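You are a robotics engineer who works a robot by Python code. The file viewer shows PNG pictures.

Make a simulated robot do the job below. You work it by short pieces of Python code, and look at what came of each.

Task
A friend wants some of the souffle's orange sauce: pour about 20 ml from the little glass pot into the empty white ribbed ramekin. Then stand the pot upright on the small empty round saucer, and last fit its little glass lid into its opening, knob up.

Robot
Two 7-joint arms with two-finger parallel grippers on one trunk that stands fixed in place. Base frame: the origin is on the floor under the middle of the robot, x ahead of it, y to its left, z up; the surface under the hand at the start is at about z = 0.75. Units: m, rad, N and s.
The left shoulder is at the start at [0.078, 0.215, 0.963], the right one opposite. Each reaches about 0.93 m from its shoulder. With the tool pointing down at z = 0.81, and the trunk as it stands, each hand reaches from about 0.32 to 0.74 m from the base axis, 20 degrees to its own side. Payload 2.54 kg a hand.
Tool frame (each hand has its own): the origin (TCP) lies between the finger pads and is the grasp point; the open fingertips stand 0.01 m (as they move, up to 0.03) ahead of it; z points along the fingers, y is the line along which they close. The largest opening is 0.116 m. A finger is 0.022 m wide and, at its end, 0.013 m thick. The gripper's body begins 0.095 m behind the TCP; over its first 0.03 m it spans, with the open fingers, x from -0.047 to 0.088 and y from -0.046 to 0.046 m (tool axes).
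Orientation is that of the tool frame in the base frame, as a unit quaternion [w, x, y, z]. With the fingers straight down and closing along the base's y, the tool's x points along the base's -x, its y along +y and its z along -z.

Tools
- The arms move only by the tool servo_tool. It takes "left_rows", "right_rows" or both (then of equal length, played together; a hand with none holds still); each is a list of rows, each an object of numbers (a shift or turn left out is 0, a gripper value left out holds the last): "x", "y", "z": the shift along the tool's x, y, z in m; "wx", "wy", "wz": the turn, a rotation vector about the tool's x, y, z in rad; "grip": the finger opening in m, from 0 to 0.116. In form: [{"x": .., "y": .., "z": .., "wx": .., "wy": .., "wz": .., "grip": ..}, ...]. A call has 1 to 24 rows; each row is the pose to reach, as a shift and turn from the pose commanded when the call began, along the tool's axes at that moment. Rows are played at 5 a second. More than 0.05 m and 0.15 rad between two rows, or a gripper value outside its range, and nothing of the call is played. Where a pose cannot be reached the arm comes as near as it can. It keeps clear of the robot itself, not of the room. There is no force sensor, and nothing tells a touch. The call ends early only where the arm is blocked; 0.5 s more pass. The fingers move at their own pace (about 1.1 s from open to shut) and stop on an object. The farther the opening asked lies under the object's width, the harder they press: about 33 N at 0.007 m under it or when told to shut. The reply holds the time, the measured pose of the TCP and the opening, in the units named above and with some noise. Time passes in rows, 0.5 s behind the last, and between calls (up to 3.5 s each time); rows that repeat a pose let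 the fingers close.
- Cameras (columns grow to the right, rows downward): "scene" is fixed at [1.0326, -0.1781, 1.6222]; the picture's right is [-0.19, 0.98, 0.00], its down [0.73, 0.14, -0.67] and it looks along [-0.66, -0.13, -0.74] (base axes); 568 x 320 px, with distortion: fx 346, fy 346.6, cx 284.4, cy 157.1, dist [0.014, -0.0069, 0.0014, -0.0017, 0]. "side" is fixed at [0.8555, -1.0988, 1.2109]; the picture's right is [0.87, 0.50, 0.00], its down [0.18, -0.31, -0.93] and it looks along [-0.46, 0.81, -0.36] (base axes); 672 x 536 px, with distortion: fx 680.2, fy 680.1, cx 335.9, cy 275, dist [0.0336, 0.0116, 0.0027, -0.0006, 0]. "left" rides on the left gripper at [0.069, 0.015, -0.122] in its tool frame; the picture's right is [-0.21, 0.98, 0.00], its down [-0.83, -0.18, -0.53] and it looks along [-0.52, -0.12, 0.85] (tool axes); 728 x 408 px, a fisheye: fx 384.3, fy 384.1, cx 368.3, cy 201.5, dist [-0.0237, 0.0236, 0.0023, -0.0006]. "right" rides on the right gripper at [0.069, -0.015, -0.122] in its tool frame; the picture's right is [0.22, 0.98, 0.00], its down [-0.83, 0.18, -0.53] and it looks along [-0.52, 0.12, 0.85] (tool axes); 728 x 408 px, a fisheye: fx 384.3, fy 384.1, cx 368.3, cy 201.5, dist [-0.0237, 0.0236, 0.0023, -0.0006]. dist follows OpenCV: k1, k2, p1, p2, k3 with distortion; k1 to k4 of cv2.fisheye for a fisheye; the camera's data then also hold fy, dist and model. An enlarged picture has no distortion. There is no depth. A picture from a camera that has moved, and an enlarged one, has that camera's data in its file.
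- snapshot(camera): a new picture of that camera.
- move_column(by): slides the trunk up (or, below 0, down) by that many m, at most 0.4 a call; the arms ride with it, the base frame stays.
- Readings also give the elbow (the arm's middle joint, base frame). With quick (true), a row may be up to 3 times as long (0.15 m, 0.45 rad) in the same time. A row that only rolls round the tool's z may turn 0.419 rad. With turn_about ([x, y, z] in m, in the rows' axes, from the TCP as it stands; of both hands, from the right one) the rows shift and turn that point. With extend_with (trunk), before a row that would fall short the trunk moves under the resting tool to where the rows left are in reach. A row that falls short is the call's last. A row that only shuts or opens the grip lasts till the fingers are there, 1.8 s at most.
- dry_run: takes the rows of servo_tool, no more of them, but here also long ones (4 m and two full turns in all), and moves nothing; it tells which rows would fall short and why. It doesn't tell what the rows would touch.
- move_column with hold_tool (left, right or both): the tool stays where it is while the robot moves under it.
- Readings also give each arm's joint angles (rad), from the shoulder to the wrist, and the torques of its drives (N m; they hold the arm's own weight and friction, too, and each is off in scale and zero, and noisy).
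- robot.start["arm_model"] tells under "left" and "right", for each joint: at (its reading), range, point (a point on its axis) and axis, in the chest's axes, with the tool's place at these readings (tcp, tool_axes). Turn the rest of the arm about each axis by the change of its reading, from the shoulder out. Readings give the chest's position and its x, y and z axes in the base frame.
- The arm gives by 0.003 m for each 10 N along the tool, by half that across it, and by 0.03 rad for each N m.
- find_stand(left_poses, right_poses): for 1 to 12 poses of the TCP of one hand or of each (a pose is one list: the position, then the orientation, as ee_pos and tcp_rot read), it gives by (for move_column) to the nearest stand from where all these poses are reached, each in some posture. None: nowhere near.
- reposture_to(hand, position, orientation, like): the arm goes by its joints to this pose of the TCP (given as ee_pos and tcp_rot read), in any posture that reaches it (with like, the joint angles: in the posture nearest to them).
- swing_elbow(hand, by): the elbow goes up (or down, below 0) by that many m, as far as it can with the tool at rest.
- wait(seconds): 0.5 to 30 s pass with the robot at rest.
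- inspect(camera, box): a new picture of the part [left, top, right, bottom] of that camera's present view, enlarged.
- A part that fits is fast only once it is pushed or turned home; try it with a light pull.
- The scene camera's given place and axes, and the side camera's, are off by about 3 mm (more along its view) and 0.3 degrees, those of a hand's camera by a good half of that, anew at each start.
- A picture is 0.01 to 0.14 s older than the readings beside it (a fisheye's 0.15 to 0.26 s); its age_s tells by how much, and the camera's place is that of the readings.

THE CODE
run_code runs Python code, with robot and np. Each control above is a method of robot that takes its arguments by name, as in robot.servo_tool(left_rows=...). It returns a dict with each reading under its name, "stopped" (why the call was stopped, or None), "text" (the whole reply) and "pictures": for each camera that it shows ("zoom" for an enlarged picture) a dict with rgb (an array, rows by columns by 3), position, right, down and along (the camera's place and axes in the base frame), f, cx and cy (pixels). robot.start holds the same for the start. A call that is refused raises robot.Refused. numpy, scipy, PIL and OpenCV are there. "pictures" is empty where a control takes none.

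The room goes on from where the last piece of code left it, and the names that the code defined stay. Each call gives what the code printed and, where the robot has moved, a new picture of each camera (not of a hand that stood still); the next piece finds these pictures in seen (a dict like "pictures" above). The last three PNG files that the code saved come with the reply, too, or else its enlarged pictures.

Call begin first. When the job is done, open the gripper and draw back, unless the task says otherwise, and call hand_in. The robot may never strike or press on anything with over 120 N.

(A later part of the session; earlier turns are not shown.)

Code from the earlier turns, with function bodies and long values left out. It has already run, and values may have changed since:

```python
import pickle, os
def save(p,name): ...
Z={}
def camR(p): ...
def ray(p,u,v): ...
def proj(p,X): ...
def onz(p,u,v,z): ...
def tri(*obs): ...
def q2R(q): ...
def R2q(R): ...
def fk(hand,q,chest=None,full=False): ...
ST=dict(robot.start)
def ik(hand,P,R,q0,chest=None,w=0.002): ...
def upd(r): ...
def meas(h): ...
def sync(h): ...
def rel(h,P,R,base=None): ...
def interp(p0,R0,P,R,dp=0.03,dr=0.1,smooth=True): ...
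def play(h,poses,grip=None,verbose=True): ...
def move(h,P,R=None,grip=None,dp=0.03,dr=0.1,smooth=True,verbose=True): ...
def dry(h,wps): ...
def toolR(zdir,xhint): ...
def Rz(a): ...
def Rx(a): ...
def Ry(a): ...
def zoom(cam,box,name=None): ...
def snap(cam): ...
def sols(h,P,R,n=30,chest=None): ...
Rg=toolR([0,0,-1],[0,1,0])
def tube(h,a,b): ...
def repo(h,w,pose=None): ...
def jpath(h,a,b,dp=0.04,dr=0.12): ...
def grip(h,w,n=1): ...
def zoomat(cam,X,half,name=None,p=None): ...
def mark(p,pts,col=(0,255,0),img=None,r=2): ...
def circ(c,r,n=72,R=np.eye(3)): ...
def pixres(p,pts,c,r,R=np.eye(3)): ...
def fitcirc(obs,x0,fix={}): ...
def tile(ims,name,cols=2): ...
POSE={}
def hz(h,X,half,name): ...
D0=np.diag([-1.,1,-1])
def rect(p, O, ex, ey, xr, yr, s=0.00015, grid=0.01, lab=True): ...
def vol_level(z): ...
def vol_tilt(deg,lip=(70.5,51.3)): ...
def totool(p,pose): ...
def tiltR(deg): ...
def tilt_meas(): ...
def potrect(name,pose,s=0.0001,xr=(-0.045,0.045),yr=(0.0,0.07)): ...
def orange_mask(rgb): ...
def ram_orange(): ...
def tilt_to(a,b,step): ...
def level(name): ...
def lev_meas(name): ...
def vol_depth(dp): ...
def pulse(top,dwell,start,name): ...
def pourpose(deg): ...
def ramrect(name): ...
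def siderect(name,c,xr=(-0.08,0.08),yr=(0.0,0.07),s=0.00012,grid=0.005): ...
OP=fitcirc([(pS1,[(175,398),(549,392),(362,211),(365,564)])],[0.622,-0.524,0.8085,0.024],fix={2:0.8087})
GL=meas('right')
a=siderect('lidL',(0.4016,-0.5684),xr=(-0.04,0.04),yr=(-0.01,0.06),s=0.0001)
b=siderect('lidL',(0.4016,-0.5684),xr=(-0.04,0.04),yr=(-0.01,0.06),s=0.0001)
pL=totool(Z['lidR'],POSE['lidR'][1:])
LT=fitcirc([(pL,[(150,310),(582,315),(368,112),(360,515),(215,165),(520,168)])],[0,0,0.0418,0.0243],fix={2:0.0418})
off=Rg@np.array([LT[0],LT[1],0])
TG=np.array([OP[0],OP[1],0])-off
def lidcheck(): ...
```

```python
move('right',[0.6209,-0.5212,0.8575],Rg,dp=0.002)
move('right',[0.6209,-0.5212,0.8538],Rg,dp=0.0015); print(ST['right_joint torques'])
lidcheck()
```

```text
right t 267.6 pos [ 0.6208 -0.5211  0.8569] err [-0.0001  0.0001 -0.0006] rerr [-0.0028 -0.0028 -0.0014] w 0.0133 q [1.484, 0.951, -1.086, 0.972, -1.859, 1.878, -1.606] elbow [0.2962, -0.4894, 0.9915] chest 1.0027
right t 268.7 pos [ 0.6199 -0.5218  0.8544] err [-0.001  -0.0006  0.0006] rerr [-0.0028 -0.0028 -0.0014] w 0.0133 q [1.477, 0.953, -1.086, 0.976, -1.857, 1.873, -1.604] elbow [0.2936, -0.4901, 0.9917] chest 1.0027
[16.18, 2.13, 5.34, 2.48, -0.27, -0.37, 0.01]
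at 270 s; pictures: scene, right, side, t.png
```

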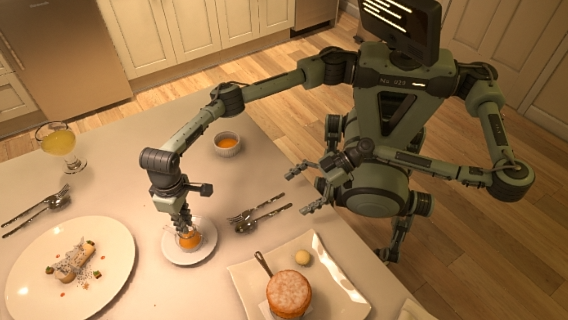

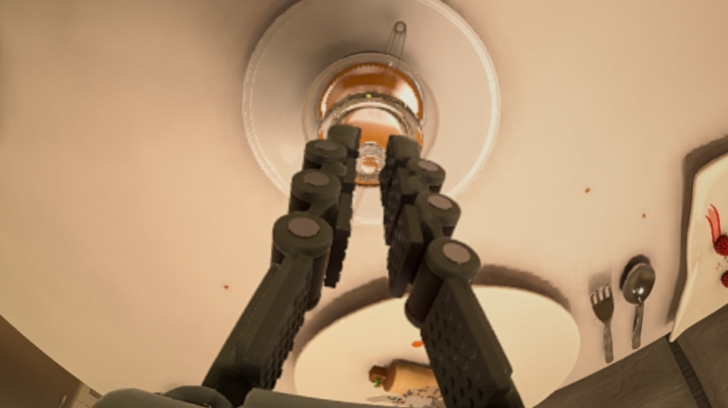

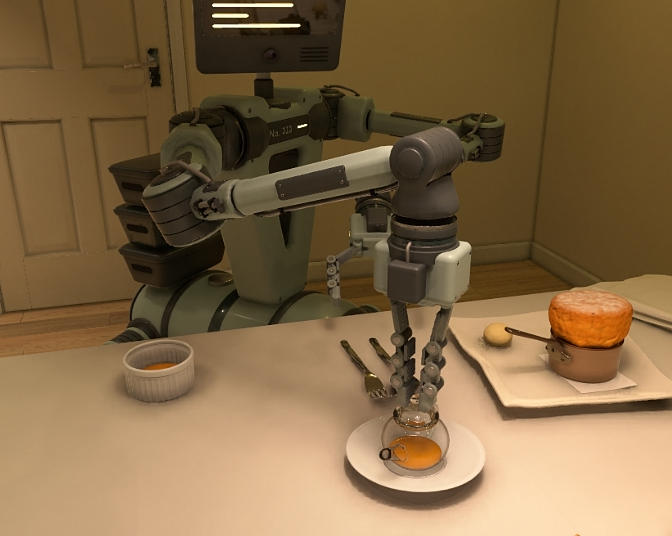

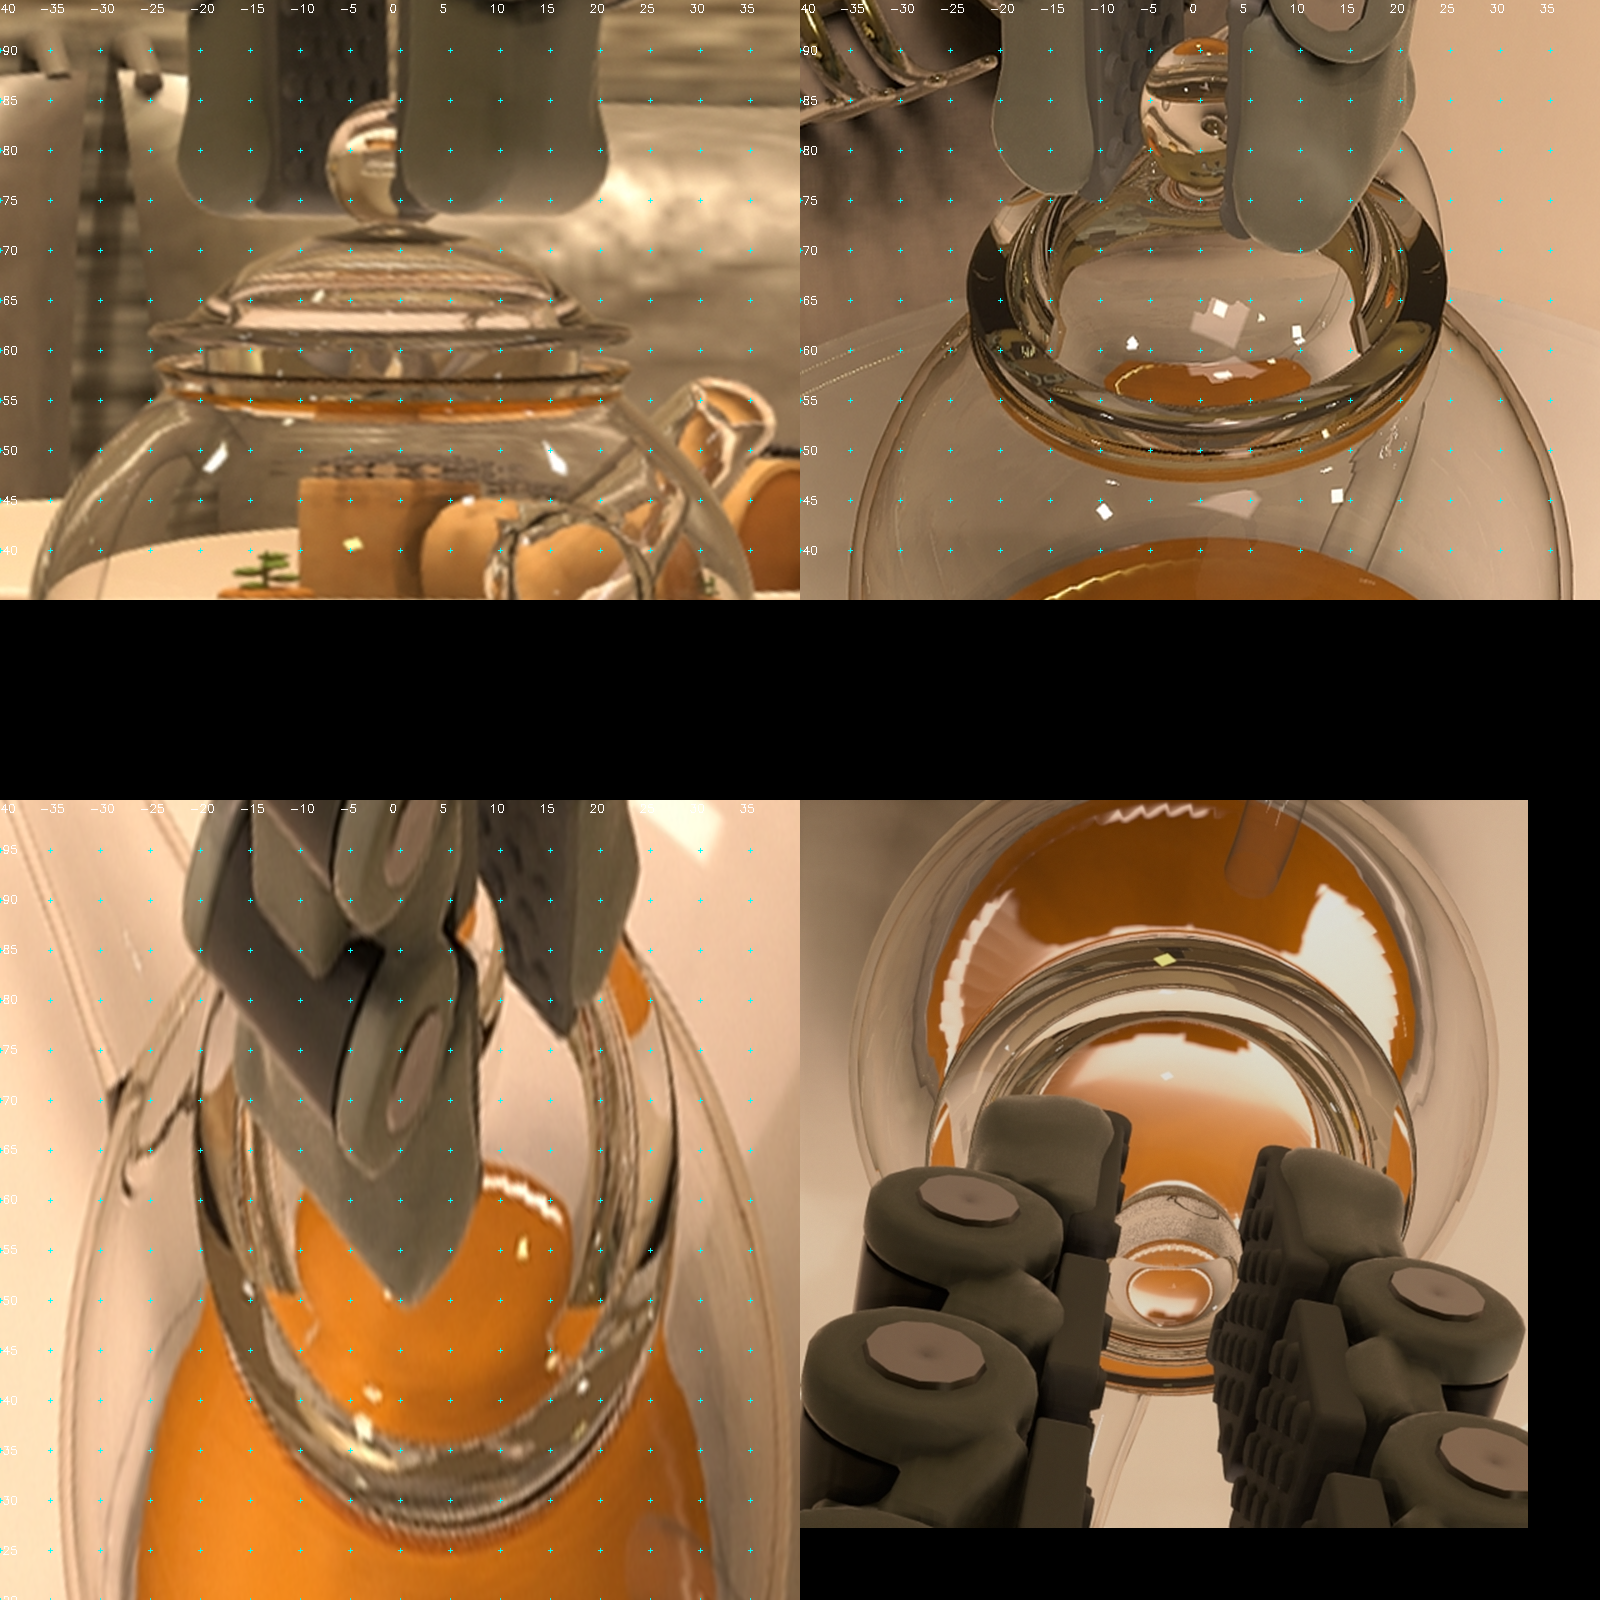

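```python
for zc in (0.852,0.8508,0.8496):
    move('right',[0.6209,-0.5212,zc],Rg,dp=0.002,verbose=False)
    T=[]
    for i in range(3):
        upd(robot.wait(seconds=0.5)); T.append(ST['right_joint torques'])
    T=np.mean(T,0); print(zc,meas('right')[0],T)
    if T[0]<14.6: break
lidcheck()
```

```text
0.852 [ 0.6186 -0.5211  0.8526] [15.3333  1.6233  4.9833  2.05   -0.2633 -0.2033  0.0633]
0.8508 [ 0.6198 -0.5202  0.8529] [14.6233  1.7967  4.74    1.7167 -0.3733 -0.23    0.0767]
0.8496 [ 0.6197 -0.5198  0.8528] [13.4833  1.62    4.1567  1.8    -0.25   -0.2333  0.09  ]
at 277 s; pictures: scene, side, t.png
```

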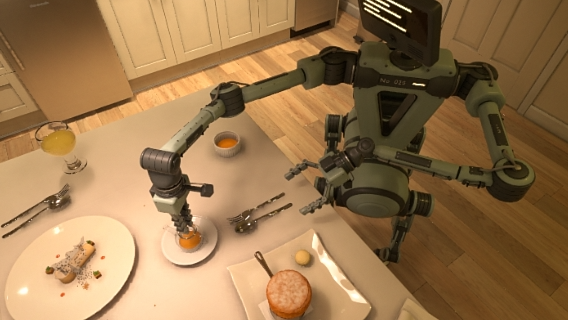

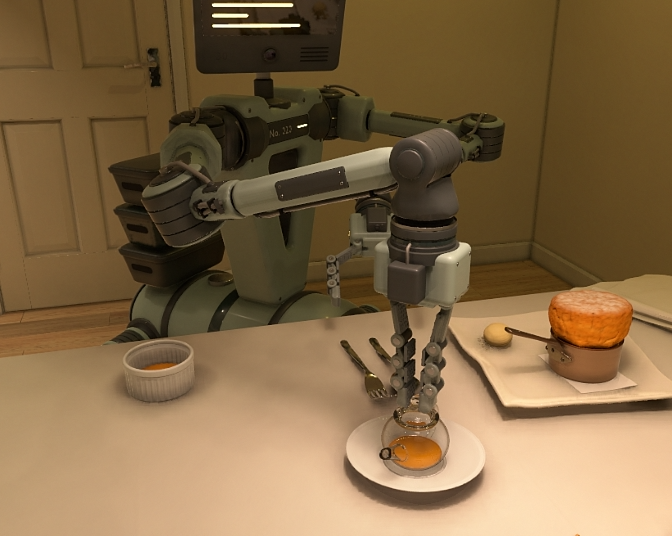

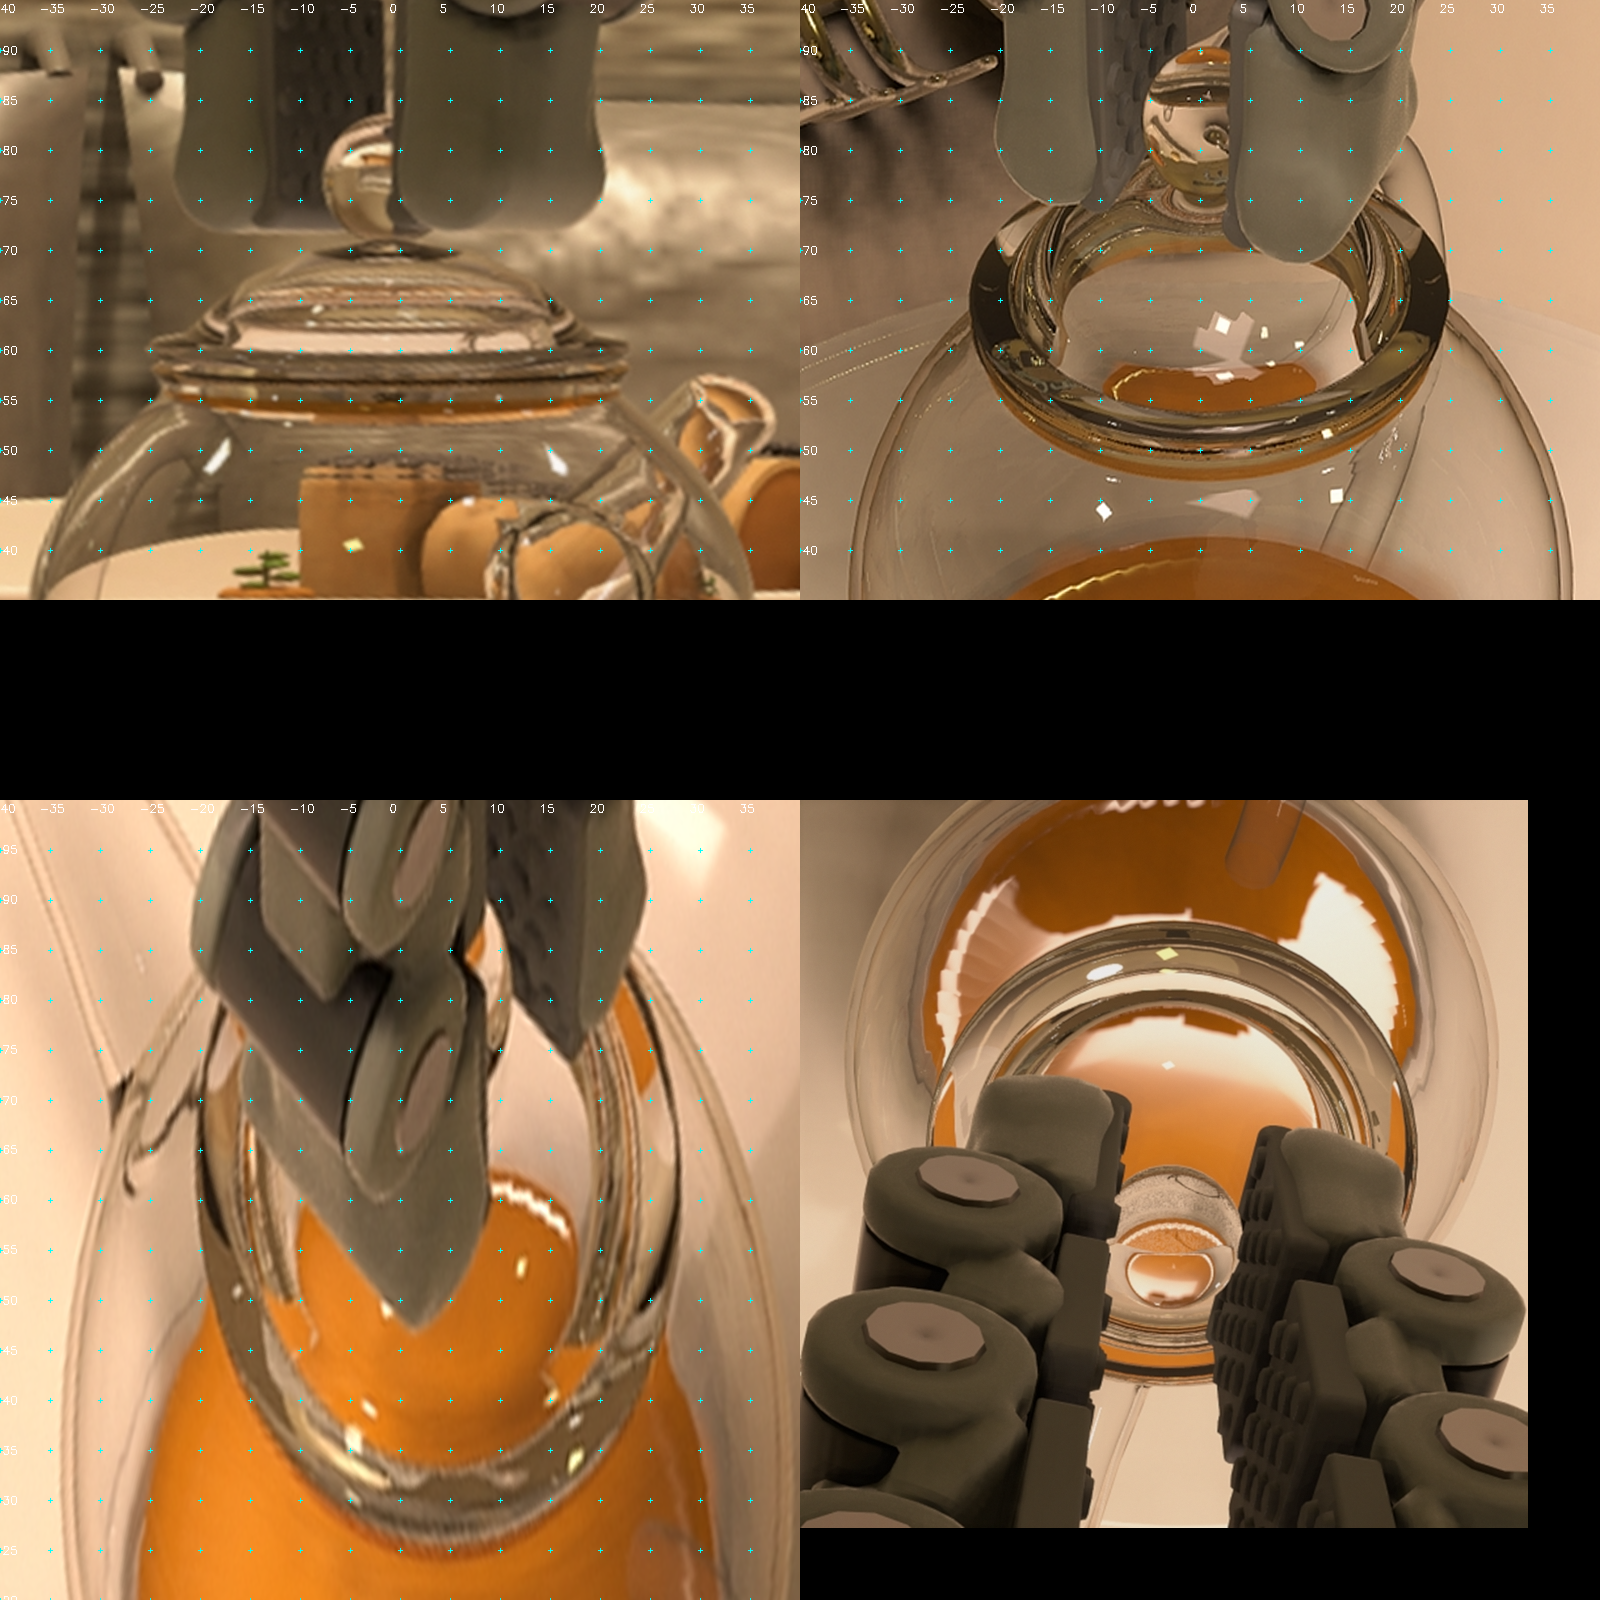

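```python
move('right',[0.6205,-0.521,0.8526],Rg,dp=0.002)
grip('right',0.018); grip('right',0.034)
move('right',[0.6205,-0.521,0.90],Rg,dp=0.01)
lidcheck()
```

```text
right t 277.7 pos [ 0.6197 -0.5202  0.8529] err [-0.0008  0.0008  0.0003] rerr [-0.0028 -0.0028 -0.0014] w 0.0133 q [1.473, 0.955, -1.086, 0.977, -1.855, 1.869, -1.602] elbow [0.296, -0.487, 0.9917] chest 1.0027
right grip 0.0184 [0.6196, -0.5203, 0.853] None
right grip 0.0335 [0.6196, -0.5203, 0.853] None
right t 281.6 pos [ 0.6206 -0.5222  0.9006] err [ 0.0001 -0.0012  0.0006] rerr [-0.0014 -0.0014 -0.0028] w 0.0338 q [1.576, 0.92, -1.091, 0.916, -1.881, 1.951, -1.63] elbow [0.3048, -0.4813, 1.0166] chest 1.0027
at 283 s; pictures: scene, right, side, t.png
```

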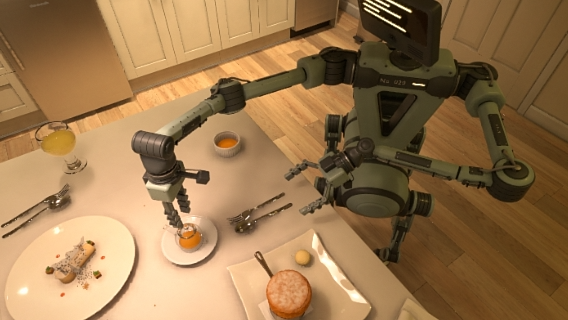

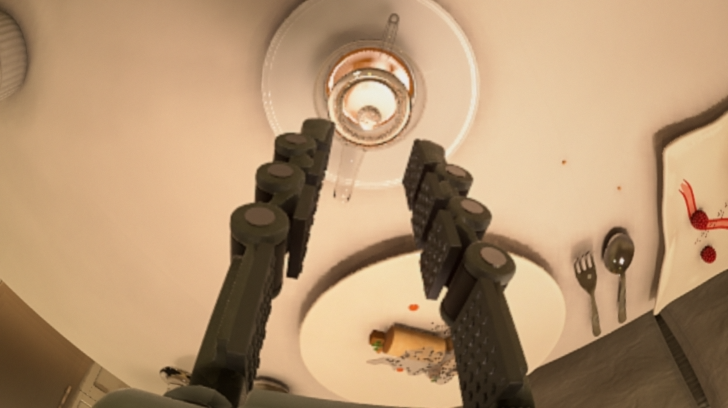

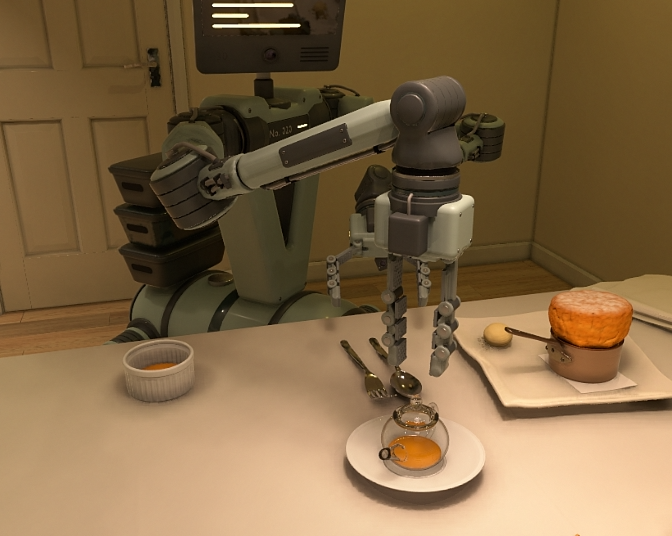

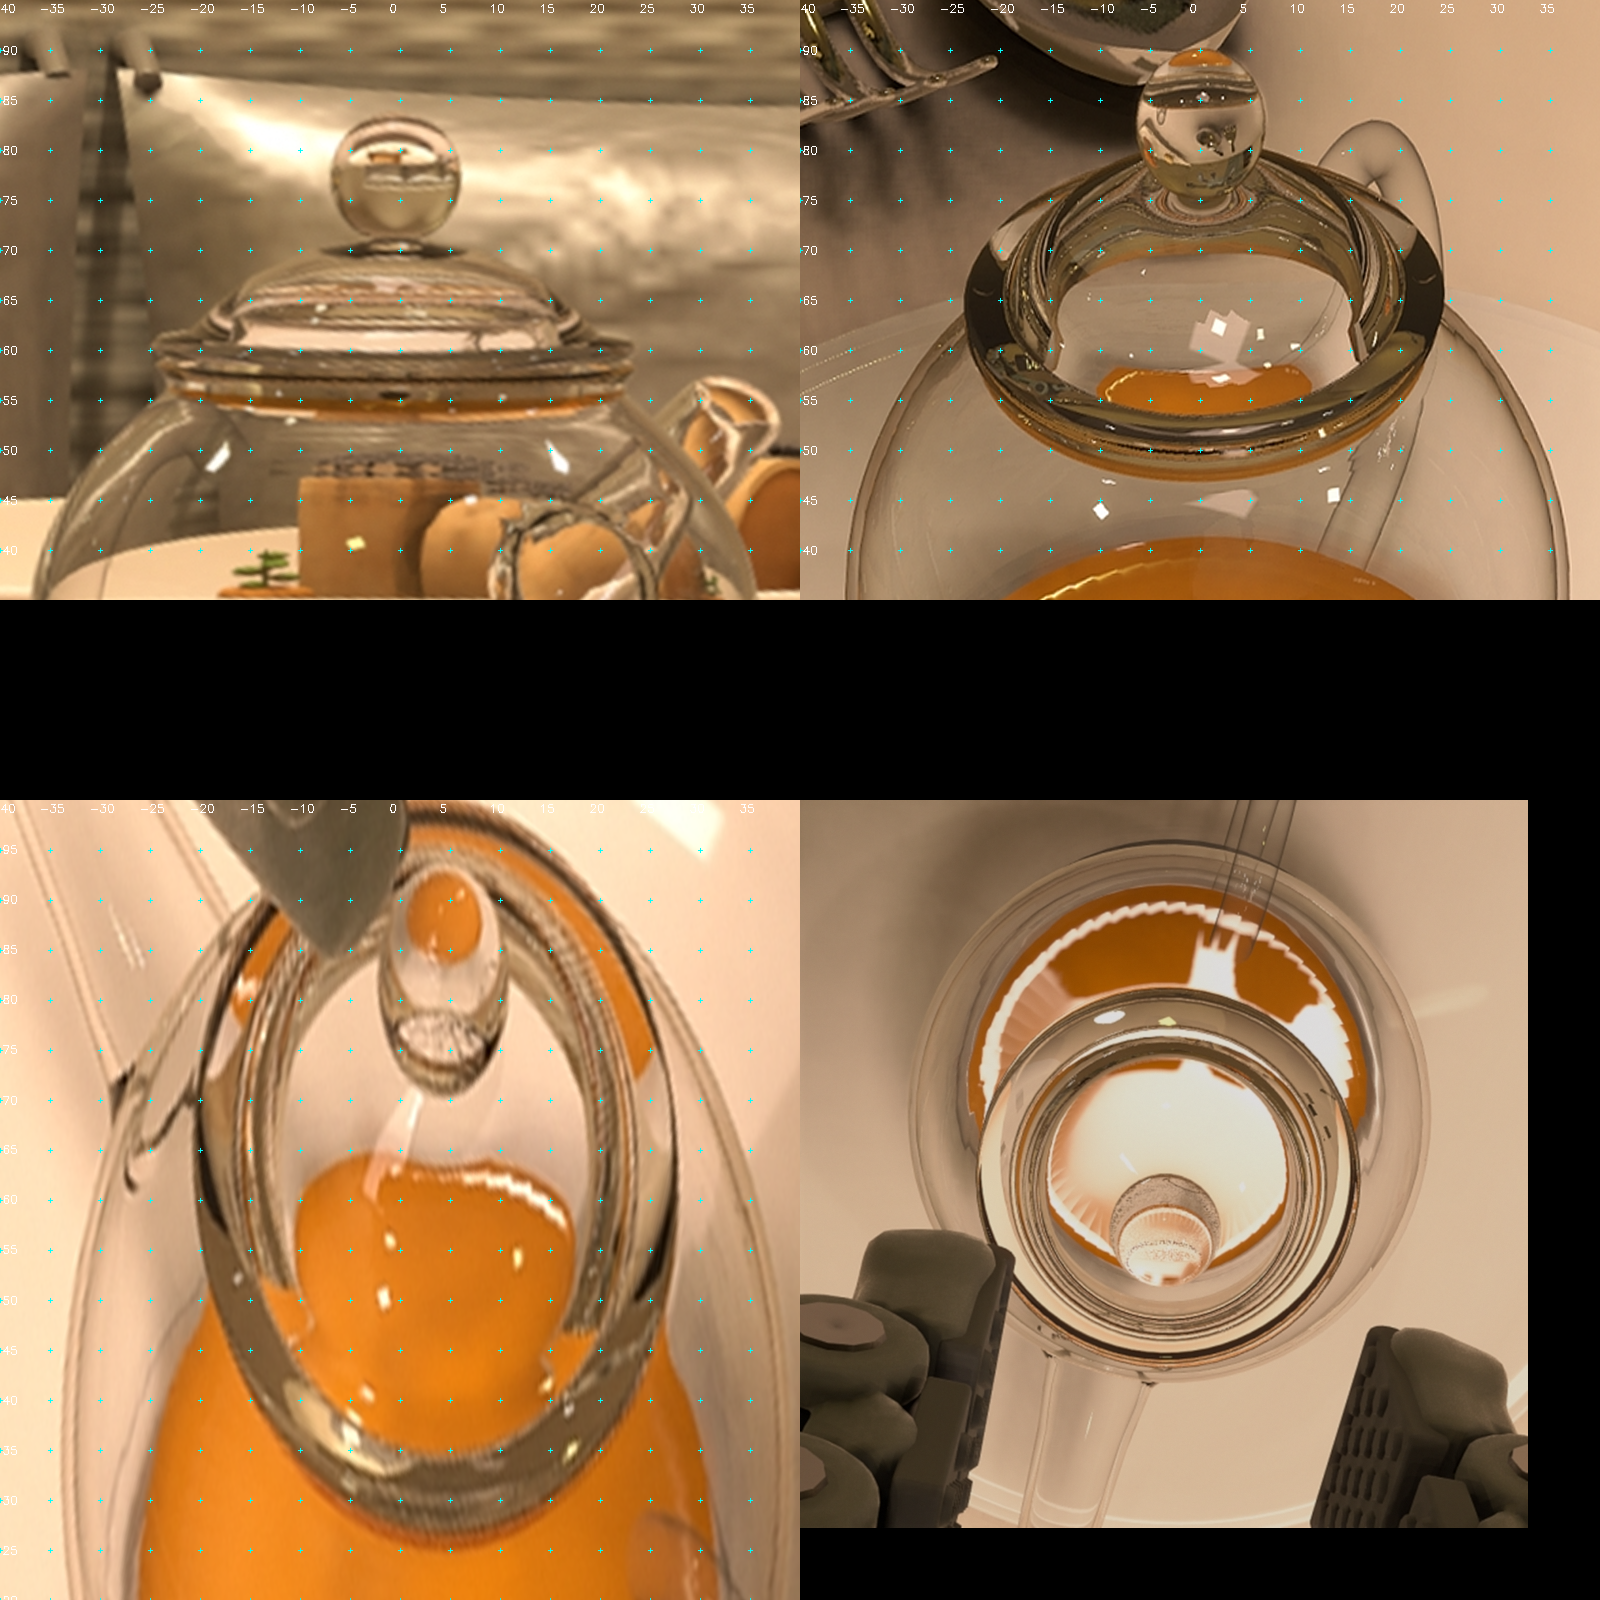

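```python
move('left',[0.43,-0.20,0.90],Rz(-55)@Ry(-55)@D0,verbose=False)
move('left',[0.43,0.0,1.0],Rz(-35)@Ry(-40)@D0)
grip('right',0.116)
move('right',[0.60,-0.51,0.95],Rg,dp=0.02,verbose=False)
move('right',[0.47,-0.44,0.99],Rz(-20)@Rg)
upd(robot.wait(seconds=2))
a=zoom('scene',[170,115,270,200])['rgb']; b=zoom('scene',[255,225,375,320])['rgb']
c=zoom('side',[90,315,240,435])['rgb']; d=zoom('side',[335,375,495,503])['rgb']
tile([Z['sc_lid']['rgb'],a,Z['sc_pot']['rgb'],b],'t1.png'); tile([c,d],'t2.png')
```

```text
left t 287.2 pos [0.4297 0.0005 1.0003] err [-0.0003  0.0005  0.0003] rerr [-0.0036 -0.0006  0.0021] w 0.1159 q [2.005, 0.689, -1.339, 2.311, -1.6, 1.368, -2.025] elbow [0.331, 0.4216, 1.1247] chest 1.0014
right grip 0.1157 [0.6213, -0.5206, 0.9002] None
right t 291.7 pos [ 0.4697 -0.4399  0.9912] err [-0.0003  0.0001  0.0012] rerr [-0.0026 -0.0067  0.0009] w 0.1157 q [2.211, 1.257, -1.716, 1.625, -1.342, 2.018, -0.819] elbow [0.1805, -0.5405, 1.0716] chest 0.9986
at 294 s; pictures: scene, right, left, side, t1.png, t2.png
```

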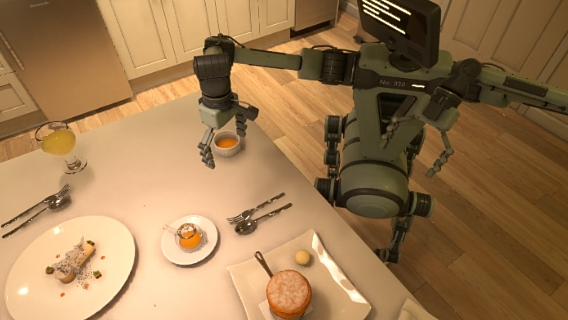

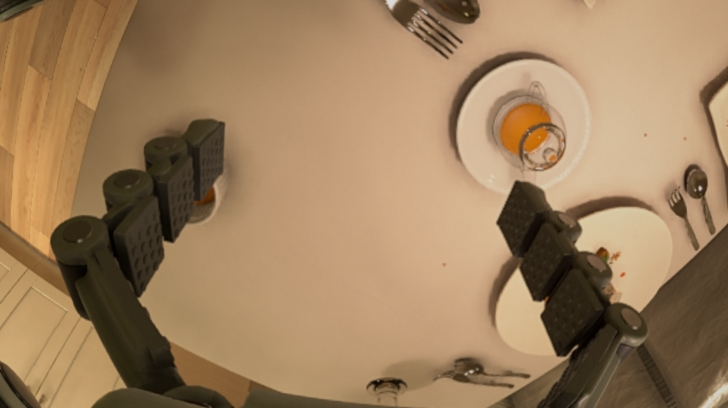

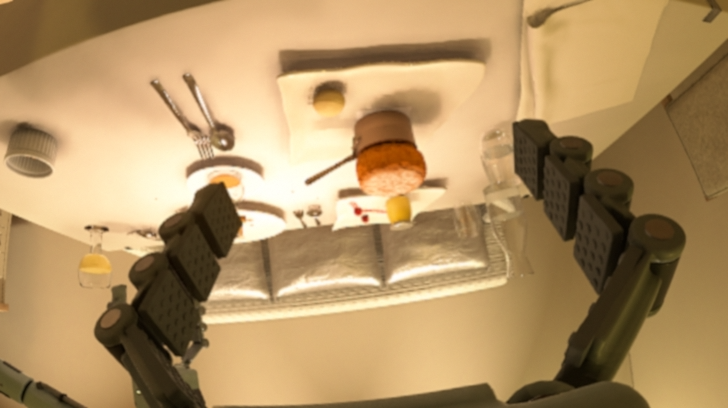

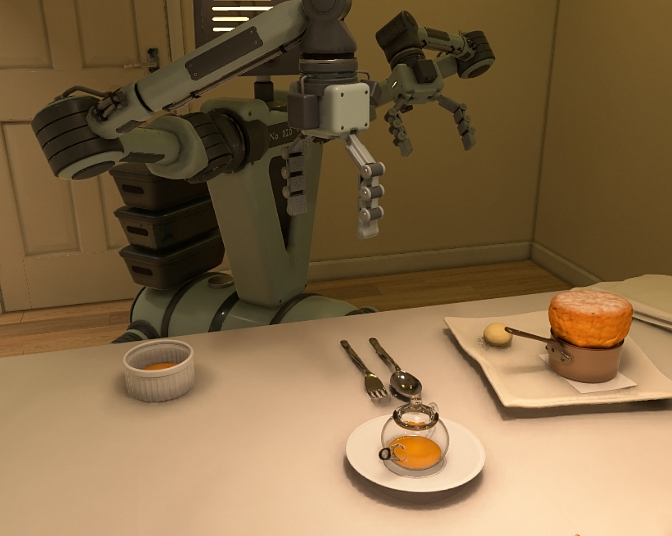

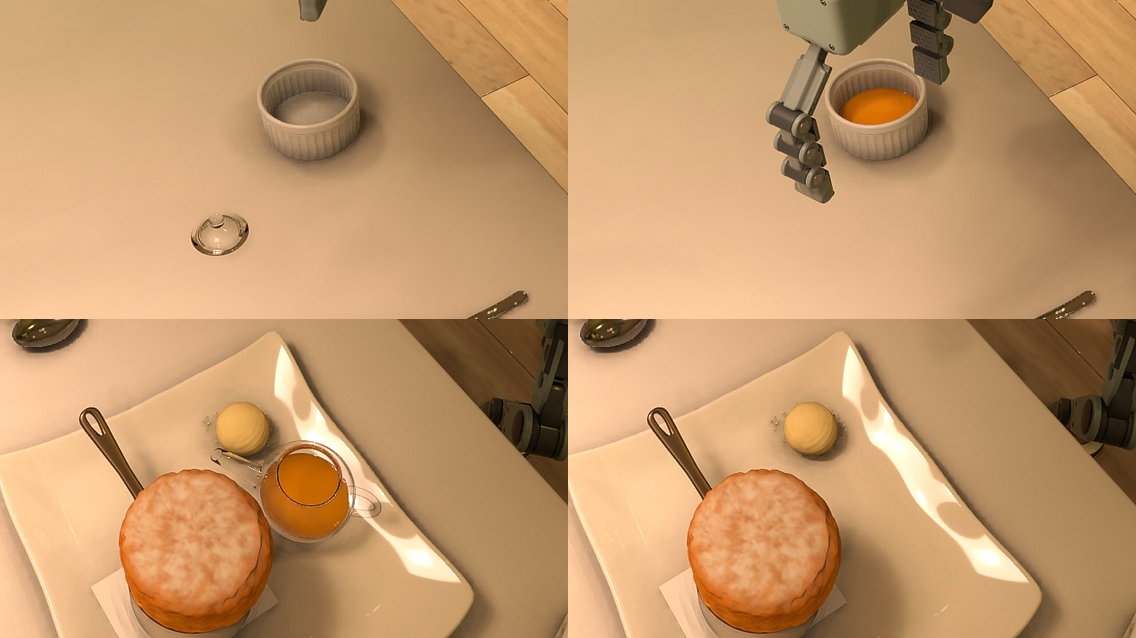

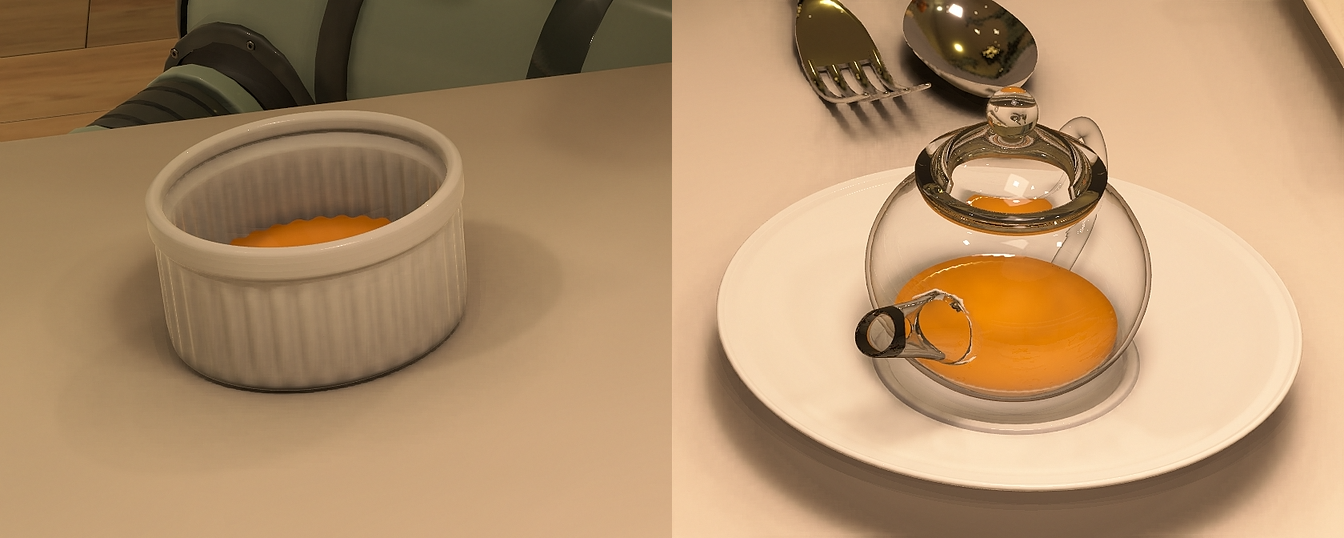

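Request:
hand_in()

```text
Handed in.
```

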